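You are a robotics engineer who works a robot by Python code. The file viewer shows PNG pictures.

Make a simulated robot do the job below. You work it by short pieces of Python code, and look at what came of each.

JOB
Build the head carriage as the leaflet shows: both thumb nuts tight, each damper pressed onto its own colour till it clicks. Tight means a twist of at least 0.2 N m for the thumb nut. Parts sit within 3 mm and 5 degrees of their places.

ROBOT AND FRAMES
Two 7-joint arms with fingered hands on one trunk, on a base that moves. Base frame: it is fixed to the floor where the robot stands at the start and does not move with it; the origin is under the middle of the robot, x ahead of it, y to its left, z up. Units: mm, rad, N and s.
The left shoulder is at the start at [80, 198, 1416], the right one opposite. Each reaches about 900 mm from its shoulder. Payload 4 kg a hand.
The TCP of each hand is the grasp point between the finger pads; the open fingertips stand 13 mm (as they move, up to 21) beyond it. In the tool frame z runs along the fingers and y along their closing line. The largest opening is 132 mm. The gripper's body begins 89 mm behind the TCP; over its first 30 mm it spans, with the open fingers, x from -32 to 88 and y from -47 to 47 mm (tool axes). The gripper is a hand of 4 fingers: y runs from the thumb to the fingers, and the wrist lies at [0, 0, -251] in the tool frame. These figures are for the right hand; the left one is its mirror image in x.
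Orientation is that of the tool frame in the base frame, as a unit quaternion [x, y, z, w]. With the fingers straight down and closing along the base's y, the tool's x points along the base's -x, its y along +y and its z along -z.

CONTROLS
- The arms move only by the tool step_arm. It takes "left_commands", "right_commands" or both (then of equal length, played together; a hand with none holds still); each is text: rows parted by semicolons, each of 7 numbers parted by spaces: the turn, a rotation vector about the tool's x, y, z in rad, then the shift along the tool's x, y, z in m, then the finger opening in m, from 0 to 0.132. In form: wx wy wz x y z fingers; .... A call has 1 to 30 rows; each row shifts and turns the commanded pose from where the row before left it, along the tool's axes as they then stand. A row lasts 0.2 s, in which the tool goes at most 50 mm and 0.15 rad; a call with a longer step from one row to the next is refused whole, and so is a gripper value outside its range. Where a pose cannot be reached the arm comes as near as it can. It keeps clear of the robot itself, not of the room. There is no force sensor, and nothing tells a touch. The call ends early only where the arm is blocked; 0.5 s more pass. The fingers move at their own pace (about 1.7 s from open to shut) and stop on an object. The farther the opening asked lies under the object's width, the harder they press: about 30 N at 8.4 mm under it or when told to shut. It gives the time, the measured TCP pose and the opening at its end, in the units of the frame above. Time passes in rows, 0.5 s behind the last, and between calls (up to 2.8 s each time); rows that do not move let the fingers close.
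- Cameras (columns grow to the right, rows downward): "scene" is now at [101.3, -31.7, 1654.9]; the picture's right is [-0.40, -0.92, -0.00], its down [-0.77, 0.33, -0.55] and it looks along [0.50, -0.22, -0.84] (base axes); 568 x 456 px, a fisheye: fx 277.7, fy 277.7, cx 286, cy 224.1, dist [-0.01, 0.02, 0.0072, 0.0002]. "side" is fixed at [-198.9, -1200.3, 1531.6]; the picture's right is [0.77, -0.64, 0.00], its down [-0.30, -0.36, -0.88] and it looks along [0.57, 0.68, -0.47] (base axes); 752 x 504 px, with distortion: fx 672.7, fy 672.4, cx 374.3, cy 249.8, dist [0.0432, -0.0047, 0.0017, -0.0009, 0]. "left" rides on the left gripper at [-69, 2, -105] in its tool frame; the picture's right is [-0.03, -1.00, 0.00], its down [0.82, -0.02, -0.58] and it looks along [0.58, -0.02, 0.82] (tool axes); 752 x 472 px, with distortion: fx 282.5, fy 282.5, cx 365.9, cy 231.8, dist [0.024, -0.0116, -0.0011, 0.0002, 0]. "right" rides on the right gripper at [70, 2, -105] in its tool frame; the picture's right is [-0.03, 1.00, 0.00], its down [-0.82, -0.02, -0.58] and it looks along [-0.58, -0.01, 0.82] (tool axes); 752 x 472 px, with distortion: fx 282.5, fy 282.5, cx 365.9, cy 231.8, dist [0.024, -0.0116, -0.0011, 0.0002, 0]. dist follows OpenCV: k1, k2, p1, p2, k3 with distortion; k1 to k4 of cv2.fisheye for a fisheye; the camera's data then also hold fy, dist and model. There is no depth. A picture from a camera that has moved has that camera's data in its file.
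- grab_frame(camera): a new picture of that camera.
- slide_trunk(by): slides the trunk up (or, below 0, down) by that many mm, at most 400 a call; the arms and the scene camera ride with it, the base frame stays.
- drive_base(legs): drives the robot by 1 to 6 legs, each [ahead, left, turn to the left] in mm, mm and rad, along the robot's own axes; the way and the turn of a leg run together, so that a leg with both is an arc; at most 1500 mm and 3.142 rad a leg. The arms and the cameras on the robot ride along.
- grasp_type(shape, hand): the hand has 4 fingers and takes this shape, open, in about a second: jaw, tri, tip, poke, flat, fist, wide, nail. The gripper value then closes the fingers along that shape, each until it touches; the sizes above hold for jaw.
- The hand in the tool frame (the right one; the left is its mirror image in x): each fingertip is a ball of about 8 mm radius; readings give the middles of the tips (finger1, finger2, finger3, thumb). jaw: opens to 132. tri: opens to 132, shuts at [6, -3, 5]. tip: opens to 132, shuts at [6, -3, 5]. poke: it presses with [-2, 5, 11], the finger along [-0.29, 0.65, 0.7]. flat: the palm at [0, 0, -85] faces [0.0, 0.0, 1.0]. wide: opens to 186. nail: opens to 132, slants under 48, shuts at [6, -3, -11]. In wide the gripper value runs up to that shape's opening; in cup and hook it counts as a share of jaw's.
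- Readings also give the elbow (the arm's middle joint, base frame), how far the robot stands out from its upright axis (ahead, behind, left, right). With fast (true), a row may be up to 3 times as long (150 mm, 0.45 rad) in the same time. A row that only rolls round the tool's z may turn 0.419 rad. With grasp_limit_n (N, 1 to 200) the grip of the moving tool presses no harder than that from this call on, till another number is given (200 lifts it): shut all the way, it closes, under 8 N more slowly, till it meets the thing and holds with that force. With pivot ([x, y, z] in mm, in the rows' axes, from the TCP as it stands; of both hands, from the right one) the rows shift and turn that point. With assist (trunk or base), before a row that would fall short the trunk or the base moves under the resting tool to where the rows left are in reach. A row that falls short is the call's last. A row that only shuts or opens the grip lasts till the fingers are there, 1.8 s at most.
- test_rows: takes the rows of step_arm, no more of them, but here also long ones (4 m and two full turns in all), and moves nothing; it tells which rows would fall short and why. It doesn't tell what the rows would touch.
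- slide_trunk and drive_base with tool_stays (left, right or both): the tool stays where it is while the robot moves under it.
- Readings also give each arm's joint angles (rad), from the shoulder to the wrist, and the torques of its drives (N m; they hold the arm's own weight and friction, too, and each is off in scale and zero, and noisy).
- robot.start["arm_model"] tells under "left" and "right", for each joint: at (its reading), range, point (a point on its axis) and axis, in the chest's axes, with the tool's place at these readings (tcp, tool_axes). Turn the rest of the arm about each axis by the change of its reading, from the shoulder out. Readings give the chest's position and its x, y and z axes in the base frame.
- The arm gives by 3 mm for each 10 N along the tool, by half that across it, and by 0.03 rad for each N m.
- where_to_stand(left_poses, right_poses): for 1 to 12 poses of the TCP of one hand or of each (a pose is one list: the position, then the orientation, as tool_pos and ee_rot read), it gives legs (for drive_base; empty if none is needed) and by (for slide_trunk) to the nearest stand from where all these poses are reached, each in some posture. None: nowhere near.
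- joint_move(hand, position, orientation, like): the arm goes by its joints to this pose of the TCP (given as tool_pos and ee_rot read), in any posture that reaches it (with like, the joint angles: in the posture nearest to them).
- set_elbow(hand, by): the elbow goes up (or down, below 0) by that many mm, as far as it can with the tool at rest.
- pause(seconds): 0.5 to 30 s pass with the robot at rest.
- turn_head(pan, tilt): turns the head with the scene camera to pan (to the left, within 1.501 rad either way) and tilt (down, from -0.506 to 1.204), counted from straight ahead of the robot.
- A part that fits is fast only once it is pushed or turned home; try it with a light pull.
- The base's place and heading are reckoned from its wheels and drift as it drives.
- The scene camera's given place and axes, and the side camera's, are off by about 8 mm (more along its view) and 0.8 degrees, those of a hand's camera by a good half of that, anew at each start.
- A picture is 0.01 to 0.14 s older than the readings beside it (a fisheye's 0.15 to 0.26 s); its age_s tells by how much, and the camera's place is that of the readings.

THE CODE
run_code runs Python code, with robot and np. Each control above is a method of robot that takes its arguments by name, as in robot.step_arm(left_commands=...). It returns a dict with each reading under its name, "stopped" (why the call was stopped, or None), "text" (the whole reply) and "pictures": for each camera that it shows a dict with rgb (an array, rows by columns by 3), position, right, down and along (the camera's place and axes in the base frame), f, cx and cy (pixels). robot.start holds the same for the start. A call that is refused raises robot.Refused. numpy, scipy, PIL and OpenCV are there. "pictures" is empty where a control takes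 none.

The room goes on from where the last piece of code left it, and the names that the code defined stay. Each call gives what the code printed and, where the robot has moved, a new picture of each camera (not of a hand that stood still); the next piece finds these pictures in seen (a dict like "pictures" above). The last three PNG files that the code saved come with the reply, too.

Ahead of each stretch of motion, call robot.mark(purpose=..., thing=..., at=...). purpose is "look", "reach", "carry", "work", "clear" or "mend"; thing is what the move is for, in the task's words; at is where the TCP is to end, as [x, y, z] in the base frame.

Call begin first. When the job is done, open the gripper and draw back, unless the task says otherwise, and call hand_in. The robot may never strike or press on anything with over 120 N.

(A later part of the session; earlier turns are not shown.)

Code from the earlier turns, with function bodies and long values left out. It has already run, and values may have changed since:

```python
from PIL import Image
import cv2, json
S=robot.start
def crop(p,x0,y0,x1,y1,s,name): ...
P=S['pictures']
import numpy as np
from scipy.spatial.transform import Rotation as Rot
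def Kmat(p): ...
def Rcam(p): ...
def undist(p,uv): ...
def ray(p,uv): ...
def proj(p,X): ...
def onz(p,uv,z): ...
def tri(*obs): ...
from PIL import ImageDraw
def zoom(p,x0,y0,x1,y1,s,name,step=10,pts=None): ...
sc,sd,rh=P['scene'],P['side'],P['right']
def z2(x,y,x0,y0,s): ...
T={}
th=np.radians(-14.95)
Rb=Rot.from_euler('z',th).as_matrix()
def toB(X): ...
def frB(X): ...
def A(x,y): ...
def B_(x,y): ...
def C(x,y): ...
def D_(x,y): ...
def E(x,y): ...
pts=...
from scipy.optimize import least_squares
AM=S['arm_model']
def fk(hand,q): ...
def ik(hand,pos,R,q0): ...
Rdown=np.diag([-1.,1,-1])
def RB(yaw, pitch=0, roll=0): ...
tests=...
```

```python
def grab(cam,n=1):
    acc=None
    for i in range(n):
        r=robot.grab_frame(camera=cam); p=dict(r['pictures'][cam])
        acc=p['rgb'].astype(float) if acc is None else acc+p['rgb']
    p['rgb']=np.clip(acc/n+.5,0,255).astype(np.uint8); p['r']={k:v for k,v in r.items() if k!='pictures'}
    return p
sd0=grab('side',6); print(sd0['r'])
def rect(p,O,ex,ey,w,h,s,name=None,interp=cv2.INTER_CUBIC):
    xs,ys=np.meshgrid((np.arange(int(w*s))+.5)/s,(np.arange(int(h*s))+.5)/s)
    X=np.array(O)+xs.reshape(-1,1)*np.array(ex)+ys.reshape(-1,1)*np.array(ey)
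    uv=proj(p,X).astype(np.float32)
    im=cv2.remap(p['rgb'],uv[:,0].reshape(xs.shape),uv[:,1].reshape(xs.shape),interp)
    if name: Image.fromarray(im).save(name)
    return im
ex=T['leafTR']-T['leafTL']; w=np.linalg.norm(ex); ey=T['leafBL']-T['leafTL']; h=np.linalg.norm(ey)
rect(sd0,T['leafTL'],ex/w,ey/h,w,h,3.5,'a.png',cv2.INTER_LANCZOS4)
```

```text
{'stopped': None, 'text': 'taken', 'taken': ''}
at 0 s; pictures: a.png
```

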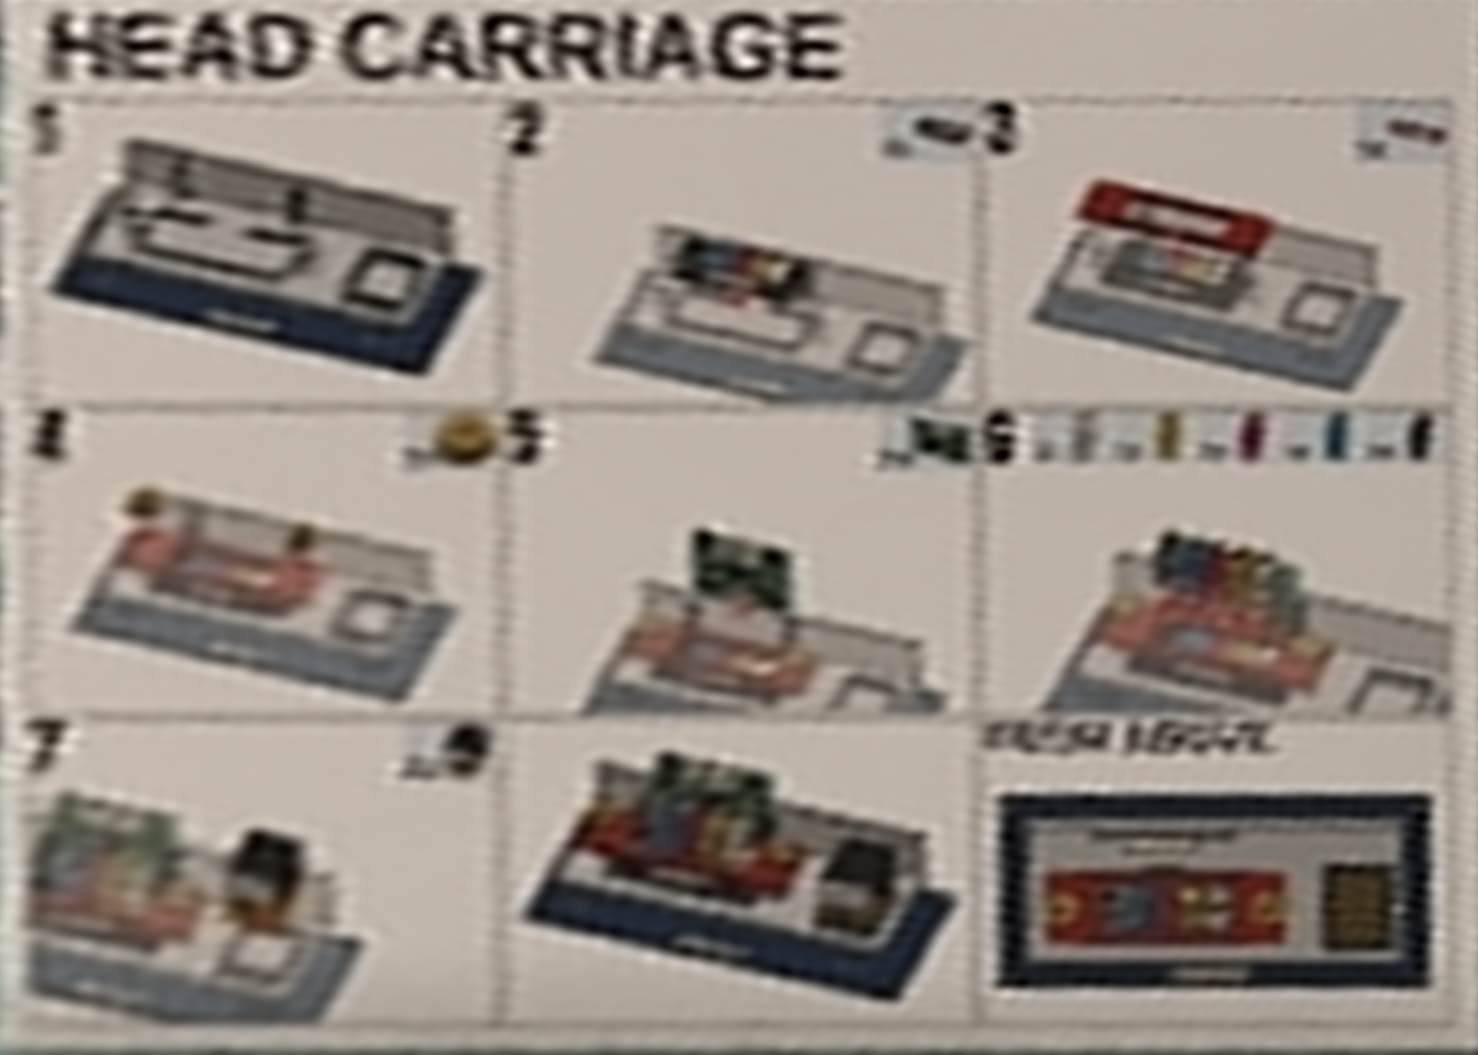

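```python
LOG=[]   # every still picture with its readings
last=S
def keep(r):
    global last
    last=r
    print({k:r[k] for k in r if k in('stopped','clock','robot x, y, heading','chest position')})
    return r
for k in P: P[k]['r']={a:b for a,b in S.items() if a not in('pictures','arm_model')}
d=frB([190,-150,0])[:2]-np.array([0.9,-1.6]); dth=th+0.004
a=-0.004+dth/2; c,s=np.cos(a),np.sin(a); leg=np.array([c*d[0]+s*d[1],-s*d[0]+c*d[1]])/np.sinc(dth/2/np.pi)
print(leg,dth)
robot.mark(purpose='reach',thing='print head',at=[float(x) for x in frB([576,-178,987])])
r=keep(robot.drive_base(legs=[[float(leg[0]),float(leg[1]),float(dth)]]))
print(r['text'])
```

```text
[ 168.58 -172.11] -0.25692672317315224
{'stopped': None, 'clock': 2.4, 'robot x, y, heading': [142.9, -186.8, -0.259], 'chest position': [141.3, -193.6, 1415.5]}
clock: 2.4
left_tool_pos: [507.9, -319.0, 985.8]
left_ee_rot: [0.132, 0.991, 0.002, -0.001]
left_gripper_width: 132.0
left_shape: jaw
left_fingertips: [[-17.9, 73.9, 4.8], [17.9, 74.6, 5.3], [18.0, -74.0, 4.8], [-18.0, -74.0, 4.3]]
left_joint angles: [-0.634, -0.194, 0.794, 1.44, 1.909, 2.793, -2.169]
left_joint torques: [-0.36, 11.47, 13.63, 6.43, 0.05, 0.14, -0.07]
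left_elbow: [326.7, -89.4, 1133.0]
right_tool_pos: [184.9, -695.6, 985.5]
right_ee_rot: [0.13, 0.991, 0.002, -0.001]
right_gripper_width: 132.0
right_shape: jaw
right_fingertips: [[18.3, 73.7, 5.2], [-18.7, 73.6, 4.5], [-18.4, -75.0, 4.6], [18.1, -73.2, 5.0]]
right_joint angles: [1.248, -0.656, 1.073, 1.583, 2.016, 2.672, -0.803]
right_joint torques: [0.29, 3.47, 11.85, 7.53, -0.07, 0.01, 0.04]
right_elbow: [166.6, -400.6, 1143.2]
trunk travel left (down, up): [-825.0, 15.0]
robot x, y, heading: [142.9, -186.8, -0.259]
stands out: [484.0, 275.0, 295.0, 559.0]
chest position: [141.3, -193.6, 1415.5]
chest axes: [[0.9659, -0.2588, -0.0023], [0.2588, 0.9659, 0.0025], [0.0016, -0.0031, 1.0]]
head pan, tilt: [-0.408, 0.991]
at 2 s; pictures: scene, right, left, side
```

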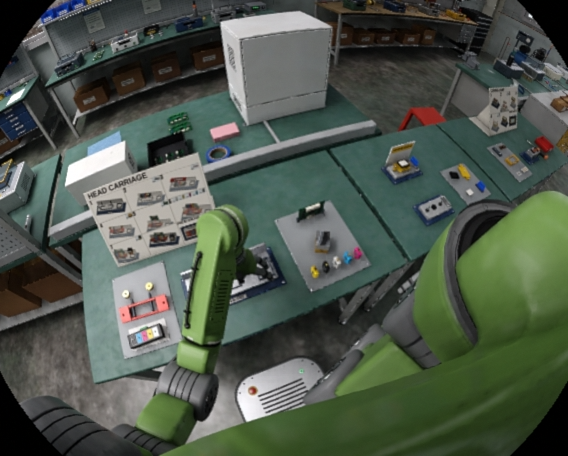

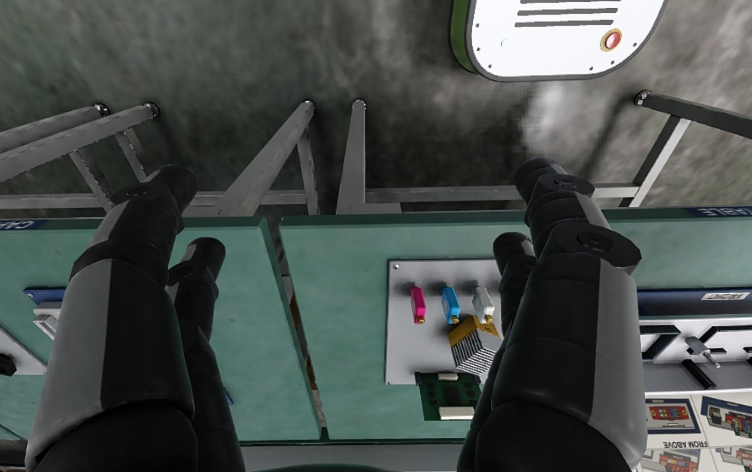

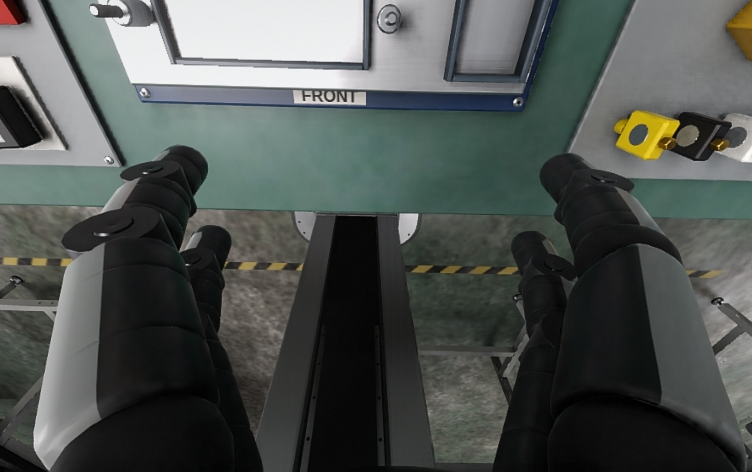

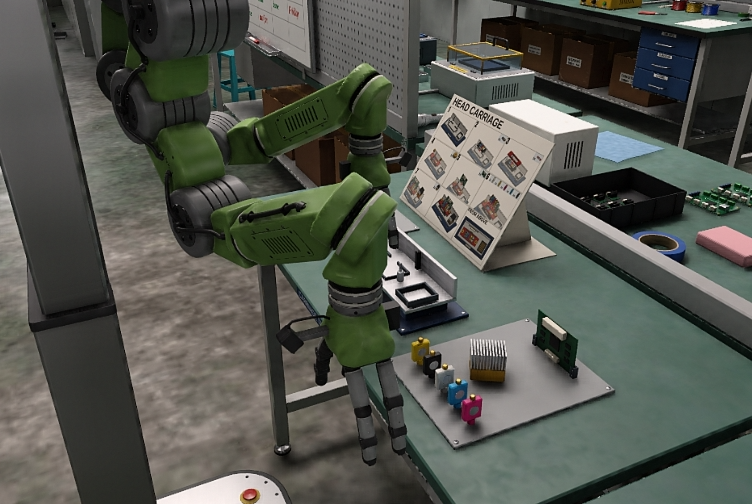

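```python
import pickle
def store(r=None,cams=None,tag=''):
    r=r or last; out={}
    for c,p in r['pictures'].items():
        if cams and c not in cams: continue
        p=dict(p); p['r']={a:b for a,b in r.items() if a not in('pictures','arm_model')}; p['cam']=c; p['tag']=tag; p['id']=len(LOG); LOG.append(p); out[c]=p
    return out
V1=store(last,tag='afterdrive')
def meas(h,r=None):
    r=r or last
    return toB(r[h+'_tool_pos']), Rb.T@Rot.from_quat(r[h+'_ee_rot']).as_matrix()
CMD={h:list(meas(h))+[132.] for h in('left','right')}
def ypr(R):
    M=R@Rdown; a=Rot.from_matrix(M).as_euler('XYZ',degrees=True); return np.array([a[2],-a[1],a[0]])
def rows_from(h,poses):
    p,R,g=CMD[h]; out=[]
    for p2,R2,g2 in poses:
        w=Rot.from_matrix(R.T@R2).as_rotvec(); t=R.T@(np.array(p2)-p)/1000
        out.append(' '.join('%.6f'%x for x in [*w,*t,g2/1000])); p,R=np.array(p2,float),R2
    return '; '.join(out)
def seg(a,b,step=42,ang=0.14,n=None,ease=False):
    # a,b = (pos,(yaw,pitch,roll),grip)
    pa,pb=np.array(a[0],float),np.array(b[0],float); ea,eb=np.array(a[1],float),np.array(b[1],float)
    if n is None: n=max(1,int(np.ceil(max(np.linalg.norm(pb-pa)/step,np.radians(np.linalg.norm(eb-ea))/ang))))
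    ts=np.arange(1,n+1)/n
    if ease: ts=1-(1-ts)**1.6
    return [(pa+(pb-pa)*t,ea+(eb-ea)*t,b[2]) for t in ts]
CUR={h:(CMD[h][0].copy(),ypr(CMD[h][1]),132.) for h in CMD}
def play(h,path,test=False,quiet=False,**kw):
    global last
    for i in range(0,len(path),30):
        part=path[i:i+30]; poses=[(p,RB(*e),g) for p,e,g in part]
        txt=rows_from(h,poses)
        if test:
            print(robot.test_rows(**{h+'_commands':txt})['text']); return
        r=robot.step_arm(**{h+'_commands':txt},**kw); last=r
        CMD[h]=[np.array(poses[-1][0],float),poses[-1][1],poses[-1][2]]; CUR[h]=(np.array(part[-1][0],float),np.array(part[-1][1],float),part[-1][2])
        if not quiet or r['stopped']: rep(h)
        if r['stopped']: print('STOPPED',r['stopped']); break
    return r
def rep(h):
    r=last; p,R=meas(h)
    print('t',r['clock'],h,'pos',p,'ypr',ypr(R),'err',p-CMD[h][0],'rot',np.degrees(CMD[h][1]@Rot.from_matrix(CMD[h][1].T@R).as_rotvec()),'w',r[h+'_gripper_width'],'\n   q',r[h+'_joint angles'],'tq',r[h+'_joint torques'])
def mark(purpose,thing,pB): robot.mark(purpose=purpose,thing=thing,at=[round(float(x),1) for x in frB(pB)])
print(CUR)
mid=((690,-75,995),(90,0,0),132.); look=((807,30,994),(180,25,0),132.)
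play('left',seg(CUR['left'],mid)+seg(mid,look),test=True)
mark('look','leaflet',look[0])
r=play('left',seg(CUR['left'],mid)); print(r['pictures'].keys())
V2=store(r,tag='mid')
```

```text
{'left': (array([ 573.  , -177.18,  985.8 ]), array([-0.22, -0.14,  0.21]), 132.0), 'right': (array([ 358.09, -624.36,  985.5 ]), array([ 0.  , -0.14,  0.21]), 132.0)}
every row is in reach
left fingertips at the last pose, as now bent (base frame): [[753.0, -244.0, 984.0], [785.0, -252.0, 999.0], [823.0, -109.0, 999.0], [791.0, -101.0, 984.0]]
t 5.3 left pos [689.27 -73.78 995.2 ] ypr [90.16 -0.23 -0.11] err [-0.73  1.22  0.2 ] rot [-0.11  0.23  0.16] w 132.0 
   q [-0.279, 0.175, 0.438, 1.449, 1.841, 2.871, -1.019] tq [-0.95, 16.3, 13.37, 7.35, 0.01, -0.04, -0.08]
dict_keys([])
at 5 s; pictures: scene, left, side
```

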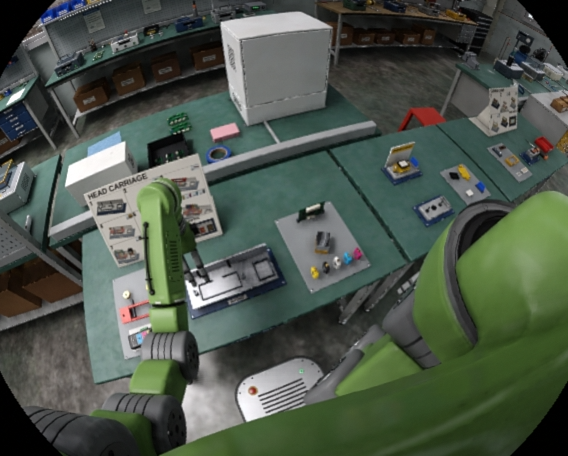

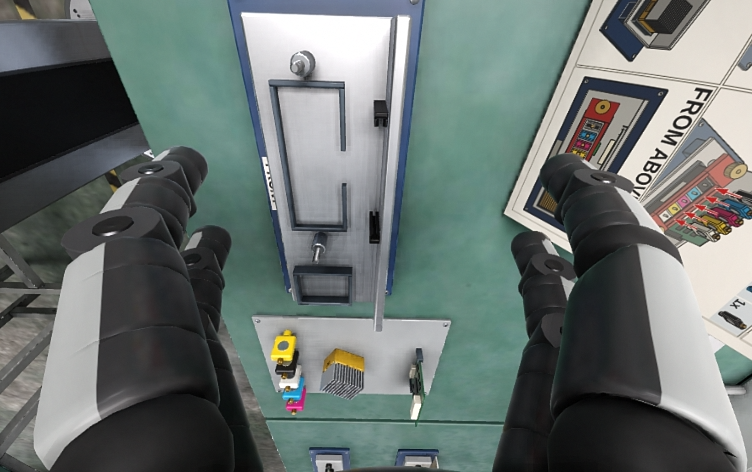

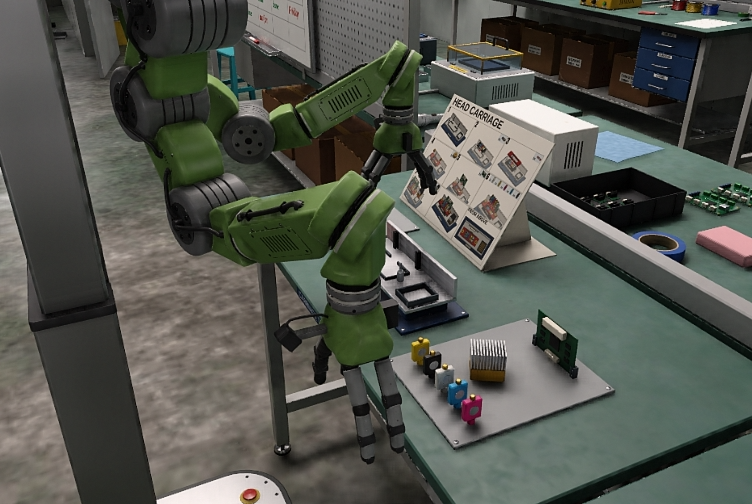

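```python
def snap(cam,tag='',n=2):
    p=grab(cam,n); p['r']={a:b for a,b in last.items() if a not in('pictures','arm_model')}; p['cam']=cam; p['tag']=tag; p['id']=len(LOG); LOG.append(p); return p
L2=snap('left','mid'); SC2=snap('scene','mid',3)
def he(p):
    h=p['cam']; t,R=np.array(p['r'][h+'_tool_pos']),Rot.from_quat(p['r'][h+'_ee_rot']).as_matrix()
    return R.T@(p['position']-t), R.T@Rcam(p)
for p in (V1['left'],L2,V1['right']): print(he(p)[0],np.round(he(p)[1],4).tolist())
print(last['left_ee_rot'],L2['right'].tolist())
r=play('left',seg(CUR['left'],look))
L3=snap('left','leaflet',3)
Image.fromarray(L3['rgb'][::-1,::-1]).resize((1880,1180),Image.LANCZOS).save('a.png')
```

```text
Traceback (most recent call last):
  File "code9", line 8, in <module>
    for p in (V1['left'],L2,V1['right']): print(he(p)[0],np.round(he(p)[1],4).tolist())
              ~~^^^^^^^^
KeyError: 'left'
at 5 s; pictures: none, as the robot has not moved
```

```python
print([ (k, p['position']) for k,p in seen.items()])
for k in P: P[k]['cam']=k
for p in (P['left'],L2,P['right']): print(he(p)[0],np.round(he(p)[1],4).tolist())
print(last['left_ee_rot'],L2['right'].tolist())
R1=snap('right','rest',2)
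r=play('left',seg(CUR['left'],look))
L3=snap('left','leaflet',3)
Image.fromarray(L3['rgb'][::-1,::-1]).resize((1880,1180),Image.LANCZOS).save('a.png')
```

```text
[('scene', array([ 231. , -246.3, 1657.6])), ('right', array([ 118.3, -674.6, 1090.8])), ('left', array([ 665.5, -181.2, 1100.6])), ('side', array([ -198.9, -1200.3,  1531.6]))]
[ -70.5     1.41 -104.2 ] [[-0.0251, 0.8158, 0.5777], [-0.9997, -0.0204, -0.0147], [-0.0002, -0.5779, 0.8161]]
[ -70.19   -0.22 -105.54] [[-0.026, 0.8172, 0.5758], [-0.9997, -0.0224, -0.0133], [0.0021, -0.5759, 0.8175]]
[  71.11    0.59 -104.56] [[-0.0256, -0.8159, -0.5776], [0.9997, -0.0231, -0.0117], [-0.0038, -0.5777, 0.8162]]
[-0.61, 0.792, 0.001, -0.002] [0.9731, -0.2301, -0.0061]
t 8.7 left pos [804.68  33.94 994.1 ] ypr [-179.68   24.97   -0.15] err [-2.32  3.94  0.1 ] rot [-0.29  0.03  0.29] w 132.0 
   q [-0.037, 0.34, -0.003, 1.717, 2.48, 1.977, 0.96] tq [0.03, 17.36, 12.27, 7.82, 0.06, -0.22, -0.13]
at 9 s; pictures: scene, left, side, a.png
```

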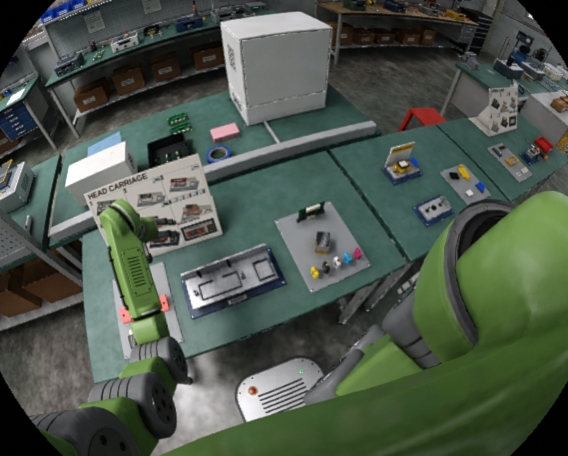

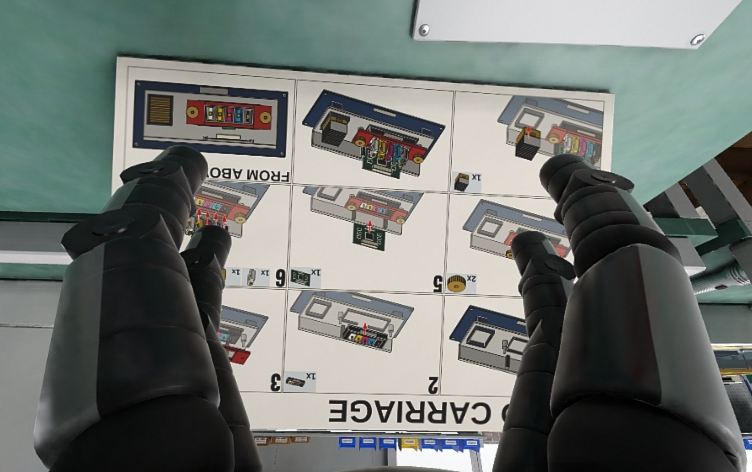

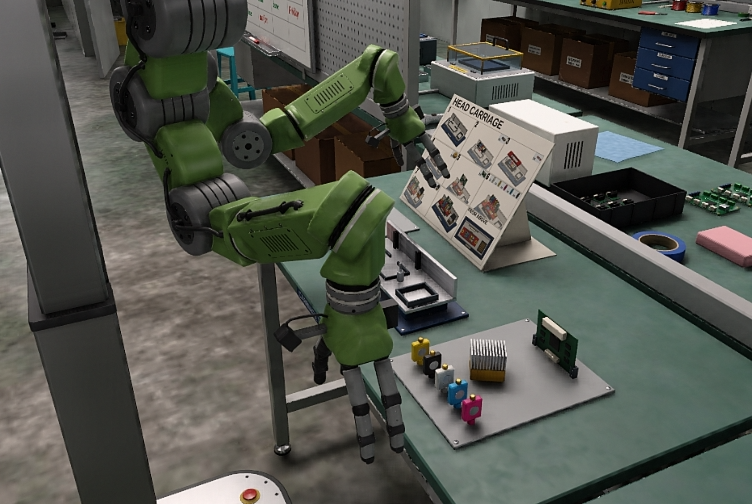

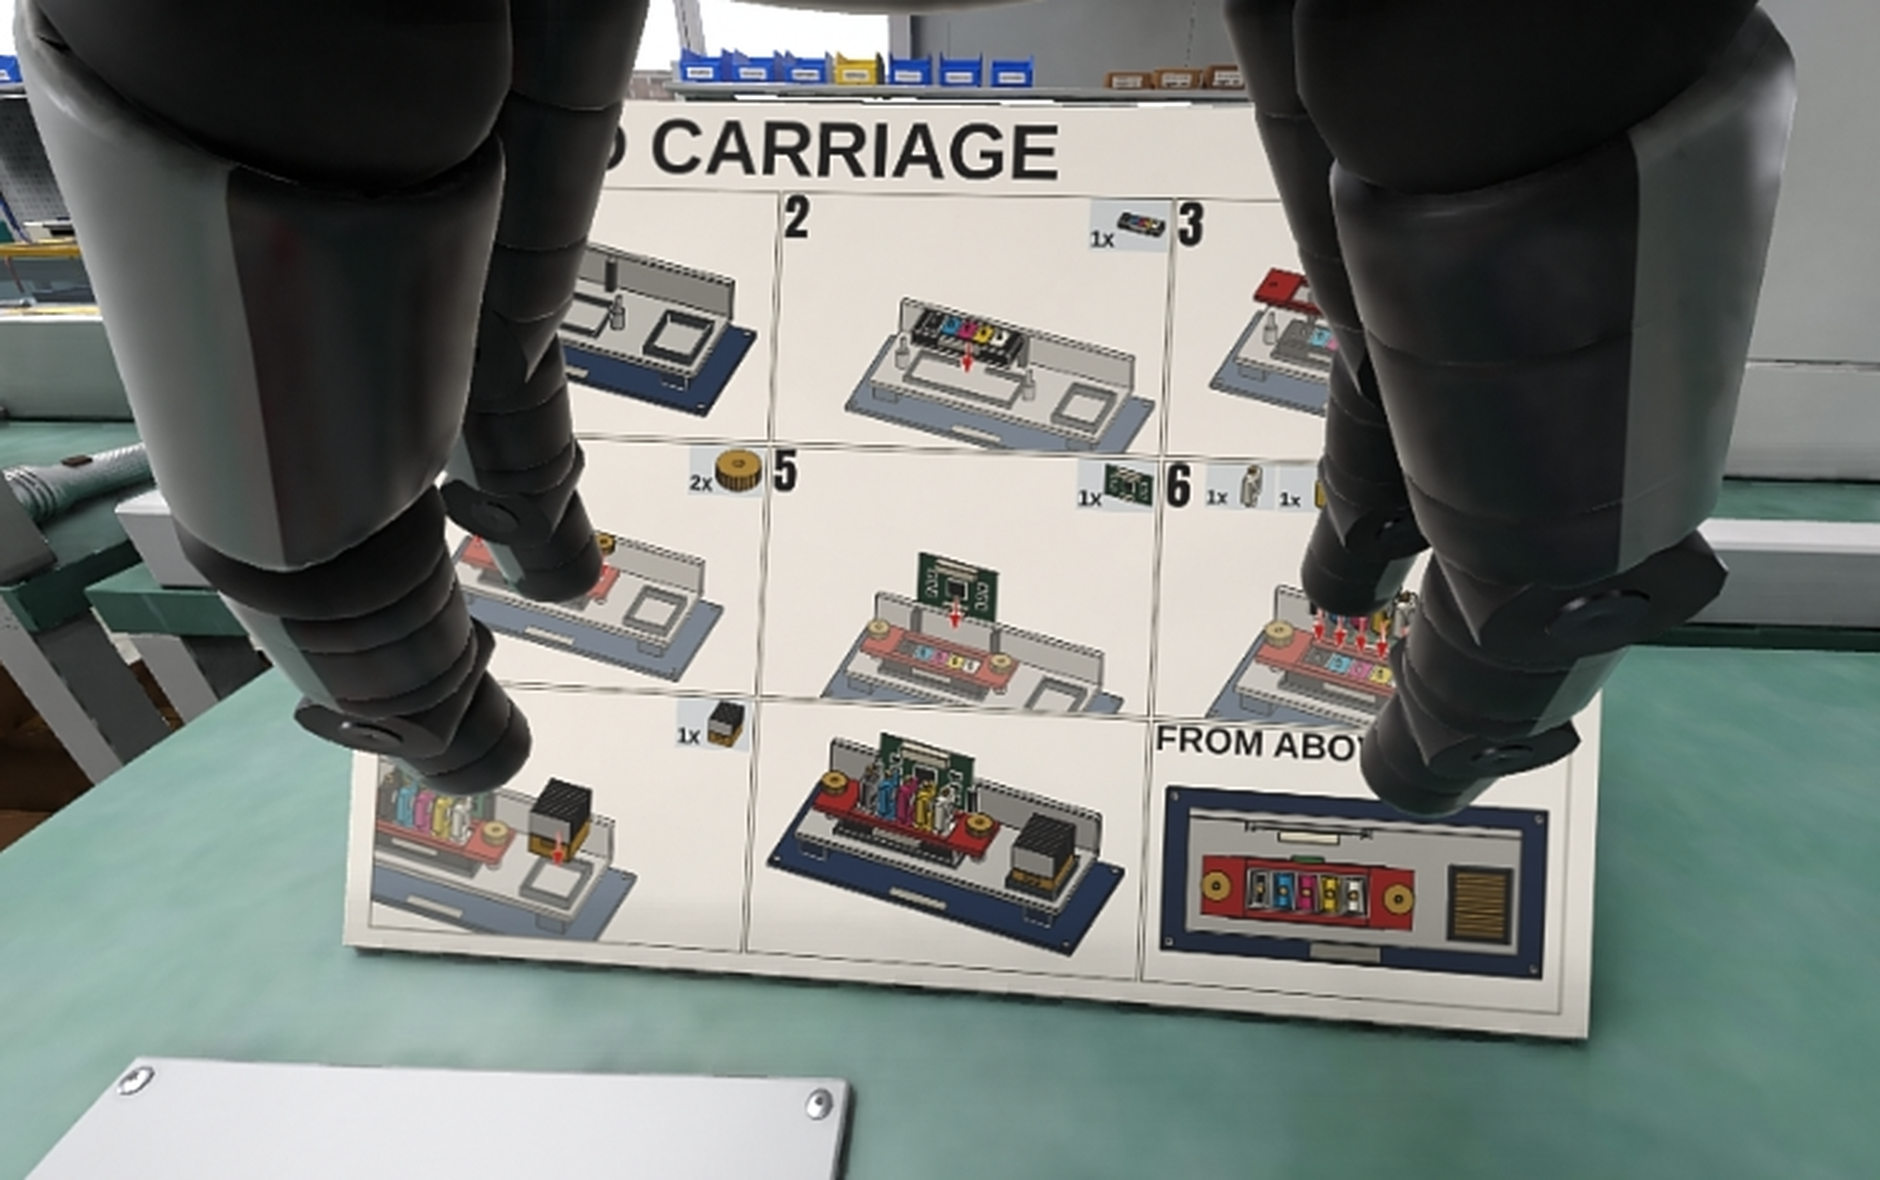

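```python
im=L3['rgb'][::-1,::-1].copy()
crop(im,140,280,460,390,6,'a.png'); crop(im,455,305,630,400,9,'b.png'); crop(im,320,100,480,290,7,'c.png')
print(he(L3)[0], toB(L3['position']), toB(seen['left']['position']))
```

```text
[ -68.4     2.75 -104.31] [ 698.66   30.99 1059.8 ] [ 698.66   30.99 1059.8 ]
at 9 s; pictures: a.png, b.png, c.png
```

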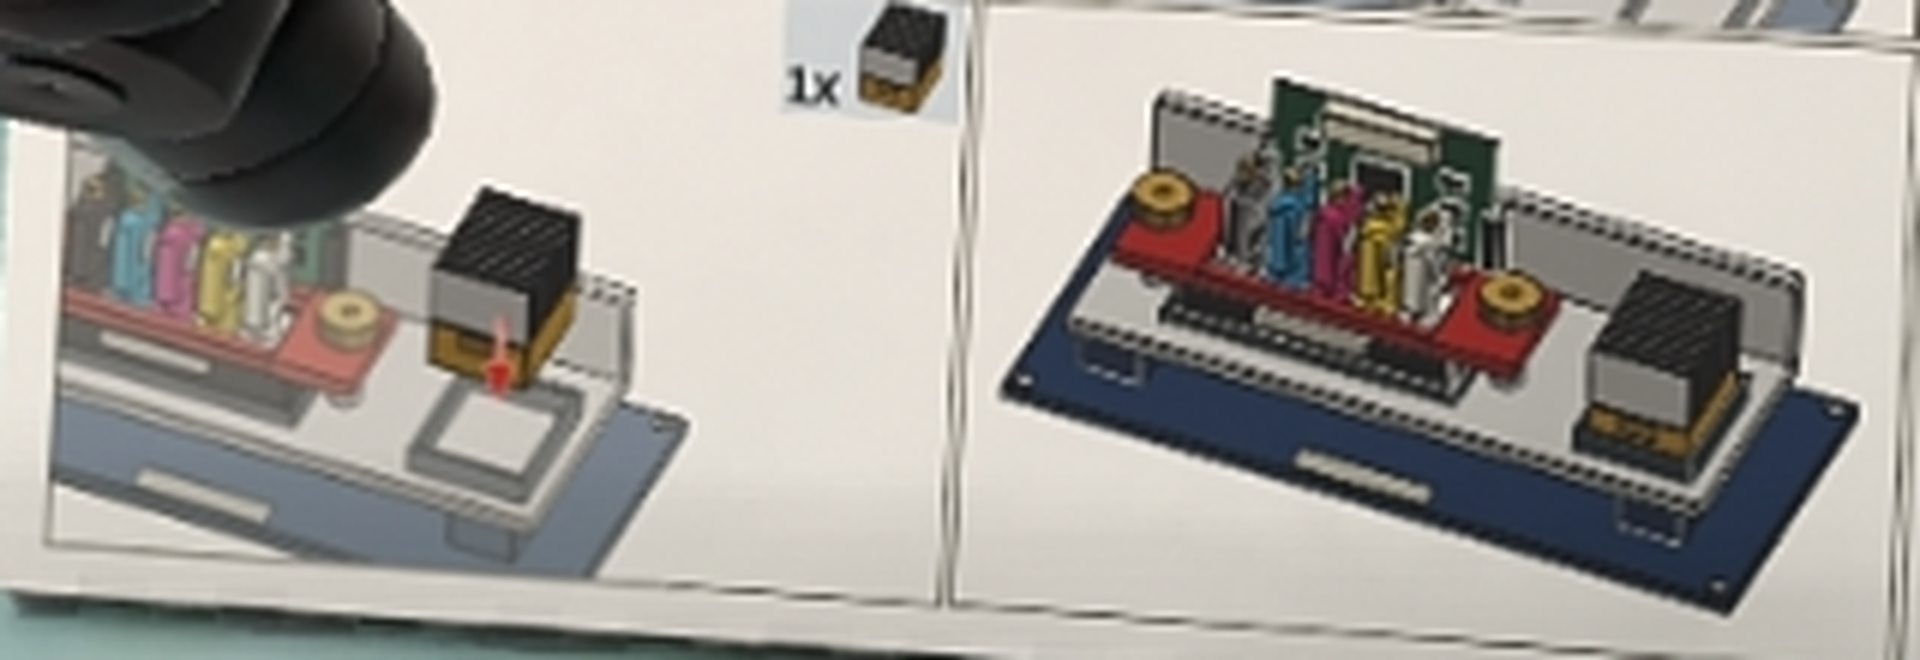

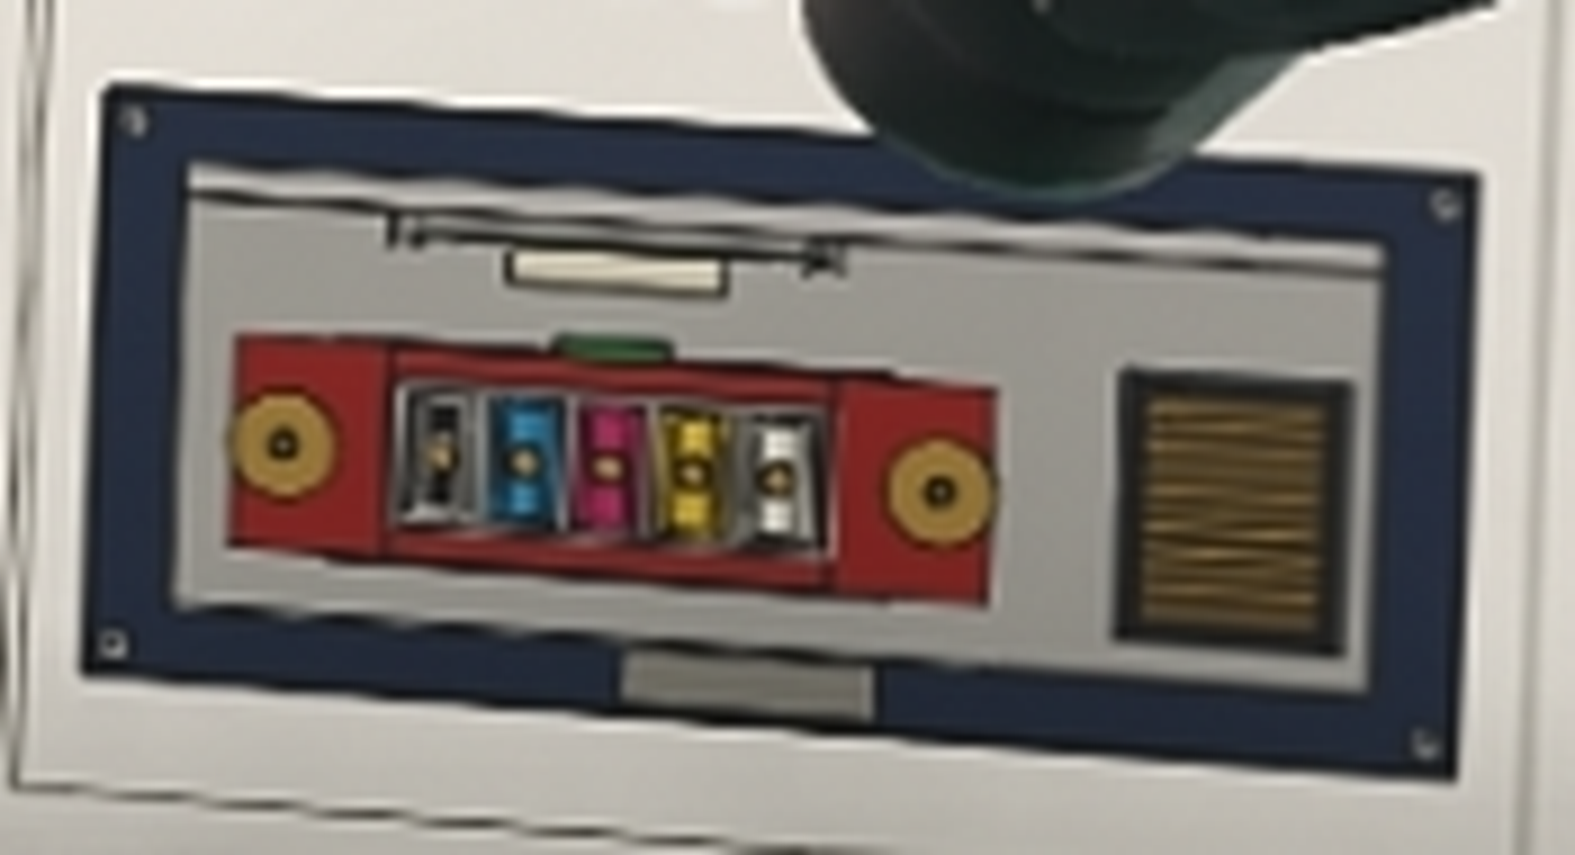

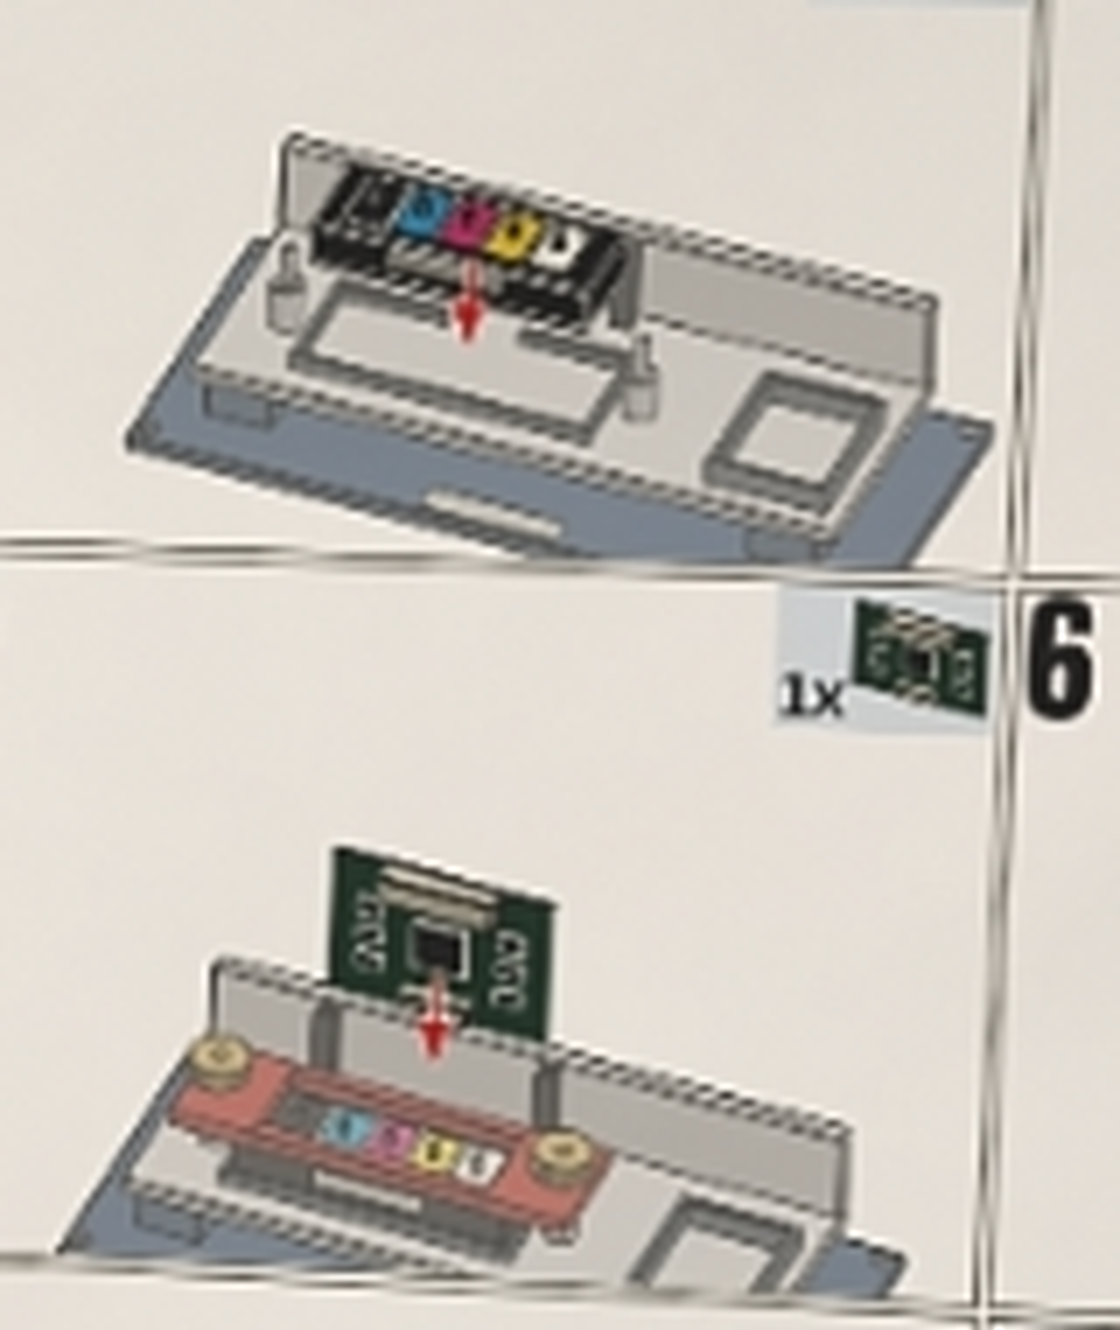

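```python
headB=(575,168,850)
w1=((690,105,965),(228,8,0),132.); w2=((578,168,925),(270,0,0),132.)
mark('reach','print head',headB)
r=play('left',seg(CUR['left'],w1)); print(r['chest position'],r['robot x, y, heading'],r['chest axes'])
L4=snap('left','w1'); SC4=snap('scene','w1')
r=play('left',seg(CUR['left'],w2)); print(r['chest position'],r['robot x, y, heading'],r['chest axes'])
L5=snap('left','w2'); SC5=snap('scene','w2')
for p in (L4,L5): print(he(p)[0],np.round(he(p)[1],4).tolist())
for p in (SC2,SC4,SC5): print(p['position'],p['along'].tolist())
Image.fromarray(L4['rgb']).resize((1504,944),Image.BICUBIC).save('a.png')
Image.fromarray(L5['rgb']).resize((1504,944),Image.BICUBIC).save('b.png')
```

```text
t 10.6 left pos [687.85 107.49 966.4 ] ypr [-131.6     8.15   -0.1 ] err [-2.15  2.49  1.4 ] rot [-0.15 -0.15  0.39] w 132.0 
   q [0.15, 0.178, 0.07, 1.829, 2.169, 2.517, 1.281] tq [0.0, 14.34, 10.9, 6.67, 0.05, 0.06, -0.09]
[142.4, -190.7, 1417.9] [142.8, -186.6, -0.259] [[0.9659, -0.2588, -0.0011], [0.2588, 0.9659, 0.0001], [0.001, -0.0004, 1.0]]
t 12.2 left pos [574.83 170.67 926.5 ] ypr [-89.59   0.43  -0.19] err [-3.17  2.67  1.5 ] rot [-0.19 -0.43  0.41] w 132.0 
   q [0.374, -0.019, 0.054, 1.965, 2.035, 2.656, 1.667] tq [-0.32, 10.56, 9.19, 7.4, 0.04, 0.12, -0.13]
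[141.9, -190.4, 1417.9] [142.8, -186.6, -0.259] [[0.9659, -0.2588, -0.0007], [0.2588, 0.9659, 0.0], [0.0007, -0.0002, 1.0]]
[ -68.88    2.44 -105.5 ] [[-0.0267, 0.8173, 0.5756], [-0.9996, -0.0222, -0.0149], [0.0006, -0.5758, 0.8176]]
[ -70.4     3.16 -104.65] [[-0.025, 0.8159, 0.5776], [-0.9997, -0.0181, -0.0178], [-0.0041, -0.5779, 0.8161]]
[ 231.  -246.3 1657.6] [0.4278, -0.3385, -0.8381]
[ 230.4 -245.2 1657.7] [0.4281, -0.3391, -0.8377]
[ 229.7 -244.8 1657.7] [0.4284, -0.3393, -0.8375]
at 12 s; pictures: scene, left, side, a.png, b.png
```

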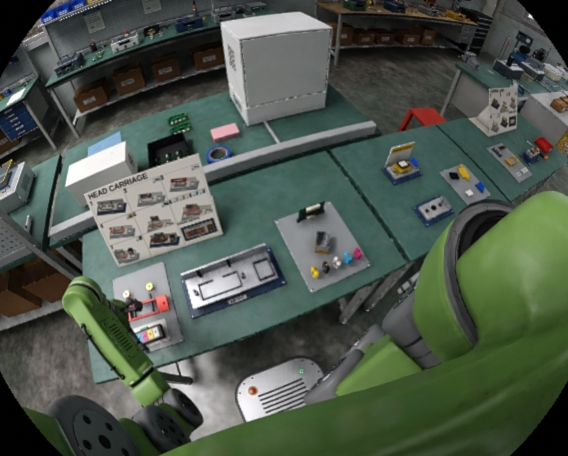

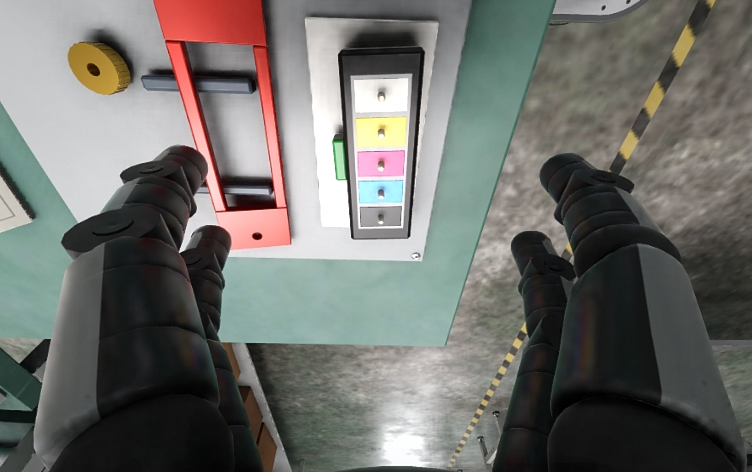

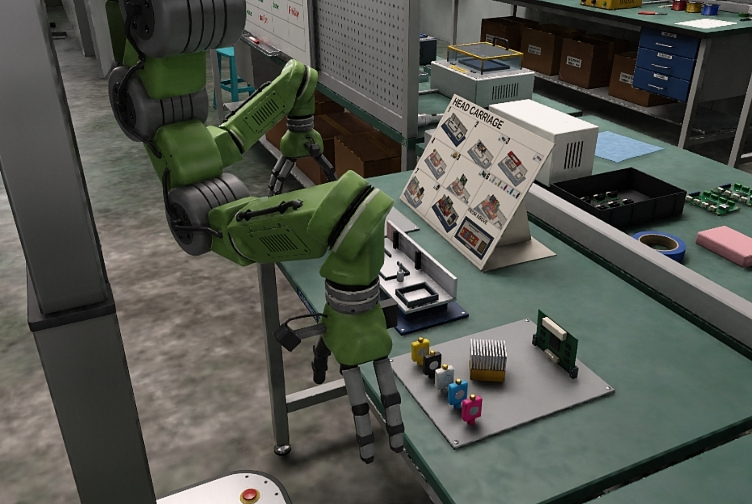

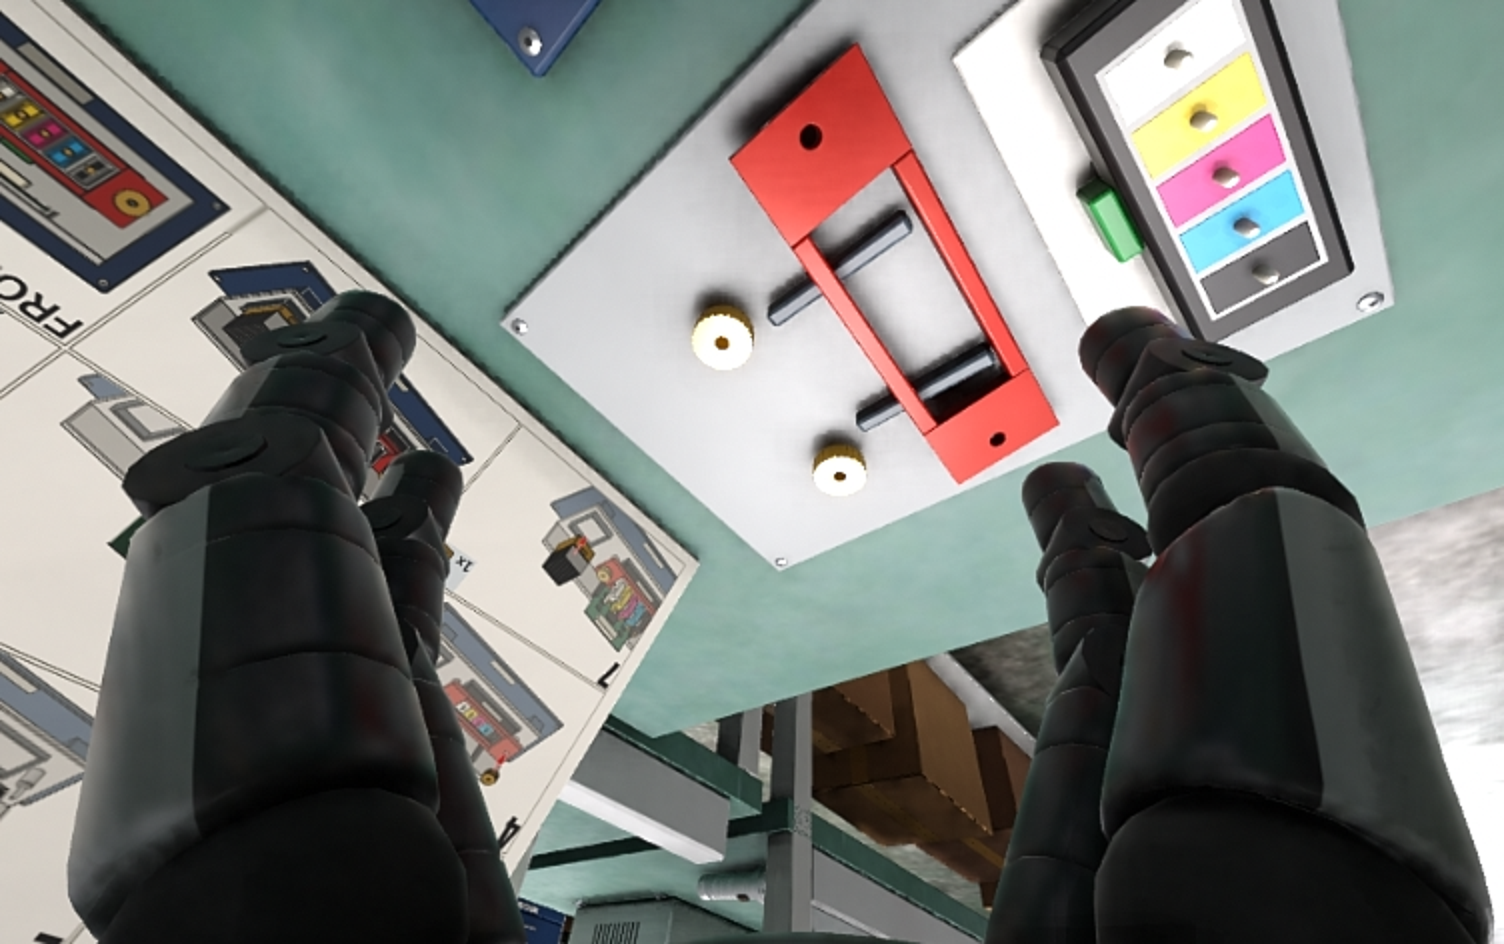

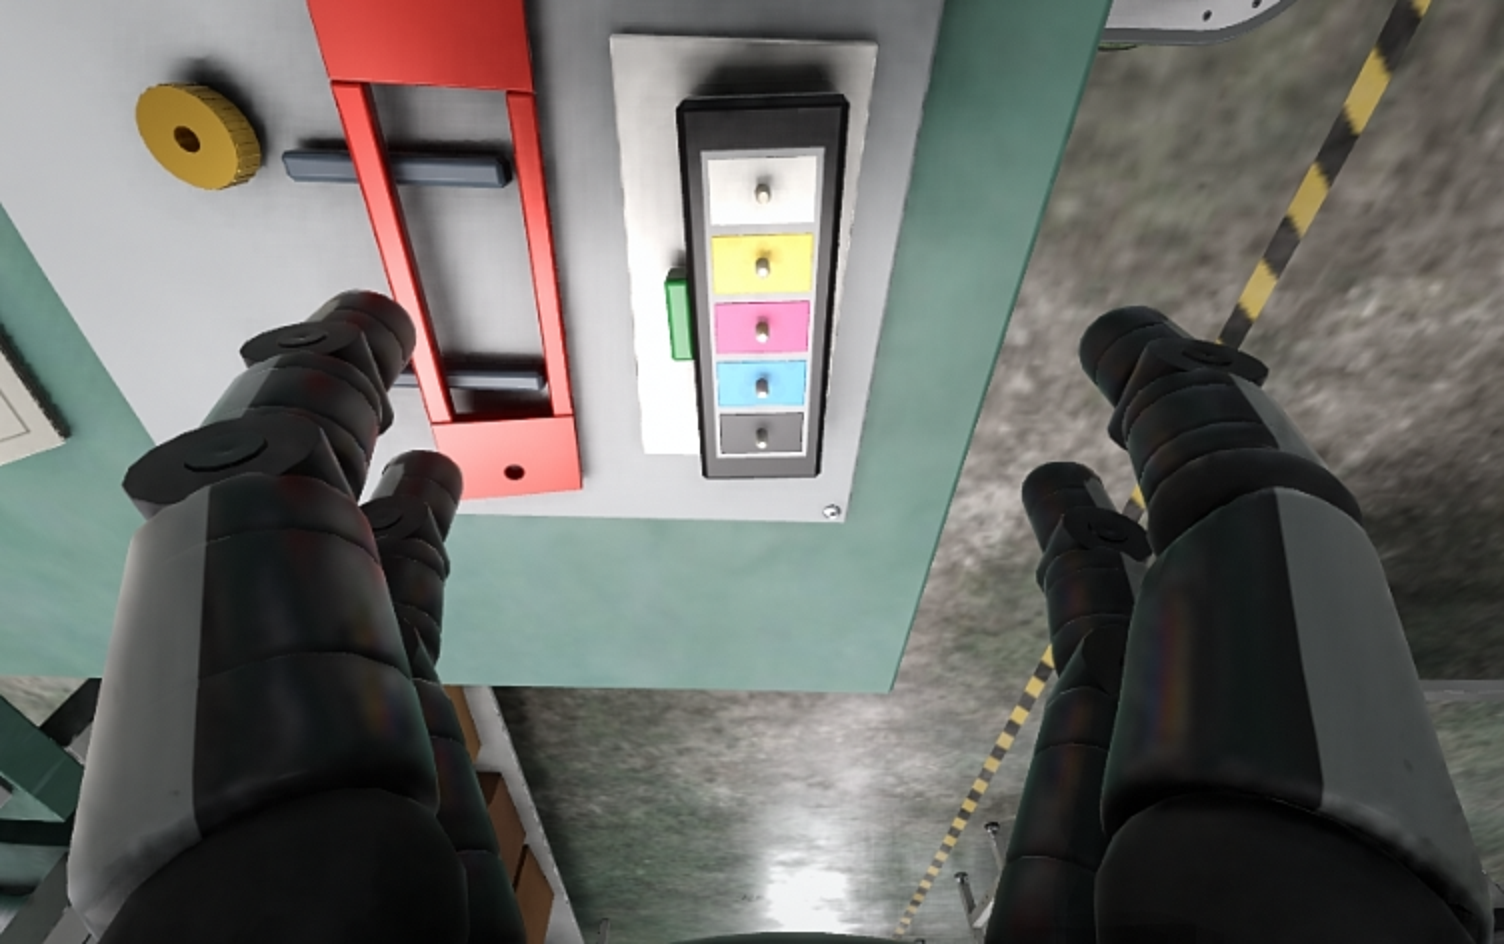

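```python
import os
print(os.listdir('.'))
def patches(items,name,r=9,s=9,cols=9):
    n=len(items); W=(2*r+1)*s; rows=(n+cols-1)//cols
    I=Image.new('RGB',(cols*(W+4),rows*(W+16)),(40,40,40)); D=ImageDraw.Draw(I)
    for i,(lab,p,uv) in enumerate(items):
        M=np.array([[1/s,0,uv[0]-(W-1)/2/s],[0,1/s,uv[1]-(W-1)/2/s]])
        pa=cv2.warpAffine(p['rgb'],M,(W,W),flags=cv2.INTER_CUBIC|cv2.WARP_INVERSE_MAP)
        x,y=(i%cols)*(W+4),(i//cols)*(W+16); I.paste(Image.fromarray(pa),(x,y+14)); D.text((x,y+1),'%s %d'%(lab,p['id']),fill=(255,255,0))
        cx,cy=x+(W-1)/2,y+14+(W-1)/2
        for a,b in((-s,-2),(2,s)):
            D.line([cx+a,cy,cx+b,cy],fill=(255,0,255)); D.line([cx,cy+a,cx,cy+b],fill=(255,0,255))
    I.save(name)
def corner(p,uv,w=3):
    g=cv2.cvtColor(p['rgb'],cv2.COLOR_RGB2GRAY).astype(np.float32)
    c=cv2.cornerSubPix(g,np.array([[uv]],np.float32),(w,w),(-1,-1),(3,50,1e-3))[0,0]
    return tuple(map(float,c))
def blob(p,uv,r,sign=-1,ch=None):
    g=p['rgb'].astype(float); g=g.mean(2) if ch is None else g@np.array(ch,float); g=g*sign
    u,v=uv; ys,xs=np.mgrid[:g.shape[0],:g.shape[1]]
    for it in range(4):
        d=np.hypot(xs-u,ys-v); m=d<r; bg=np.median(g[(d>=r-1.2)&(d<r+.5)]); hi=np.percentile(g[m],90)
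        w=np.clip((g-bg)/(hi-bg)*2.5-.5,0,1)*m; u,v=(w*xs).sum()/w.sum(),(w*ys).sum()/w.sum()
    return float(u),float(v)
H=lambda x,y:(x/2-.5,y/2-.5)
F3=lambda x,y:(751-(x/2.5-.5),471-(y/2.5-.5))
OBS={}
OBS['matLBR']=[(L3,F3(819,1104)),(L4,H(520,327))]
OBS['matLBL']=[(L3,F3(134,1081)),(L4,H(781,563))]
OBS['matLFL']=[(L4,H(1370,302)),(L5,H(832,512))]
OBS['matLBRc']=[(L3,F3(845,1079)),(L4,H(502,322))]
OBS['holeL']=[(L4,blob(L4,H(997,439),6,ch=[1,0,0])),(L5,blob(L5,H(514,472),7,ch=[1,0,0]))]
OBS['nutR']=[(L4,blob(L4,H(722,343),6,ch=[0,1,0])),(L5,blob(L5,H(186,139),9,ch=[0,1,0]))]
OBS['clFL']=[(L4,H(1059,424)),(L5,H(582,489))]
OBS['padW_b']=[(L4,H(1096,74)),(L5,H(701,151))]
OBS['padK_b']=[(L4,H(1215,319)),(L5,H(717,458))]
OBS['padK_f']=[(L4,H(1328,262)),(L5,H(807,457))]
OBS['paperBR']=[(L4,H(953,57)),(L5,H(612,35))]
OBS['leafBR']=[(L2,(504,212)),(L3,F3(1588,1037))]
OBS['leafBL']=[(L3,F3(343,944)),(L4,H(697,560)),(L5,H(66,438))]
OBS['faBL']=[(L2,(584.5,76.5)),(L3,F3(1160,949)),(L4,H(230,207))]
OBS['faTL']=[(L2,(667,88.5)),(L3,F3(1167,786)),(L4,H(102,294))]
OBS['faNut']=[(L2,(601,106.5)),(L3,F3(1216,886)),(L4,H(132,201))]
OBS['c8R']=[(L2,(630,61)),(L3,F3(1072,956))]
OBS['c8L']=[(L3,F3(766,864)),(L4,H(470,463))]
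OBS['blueBL']=[(L2,(414,1.5)),(L4,H(529,41))]
patches([(k,p,uv) for k,o in OBS.items() for p,uv in o],'a.png')
```

```text
['now.json', '.link', '.new', 'a.png', '.mark', 'c.png', '.shown', 'printed.txt', 'pics', 'b.png']
at 12 s; pictures: a.png
```

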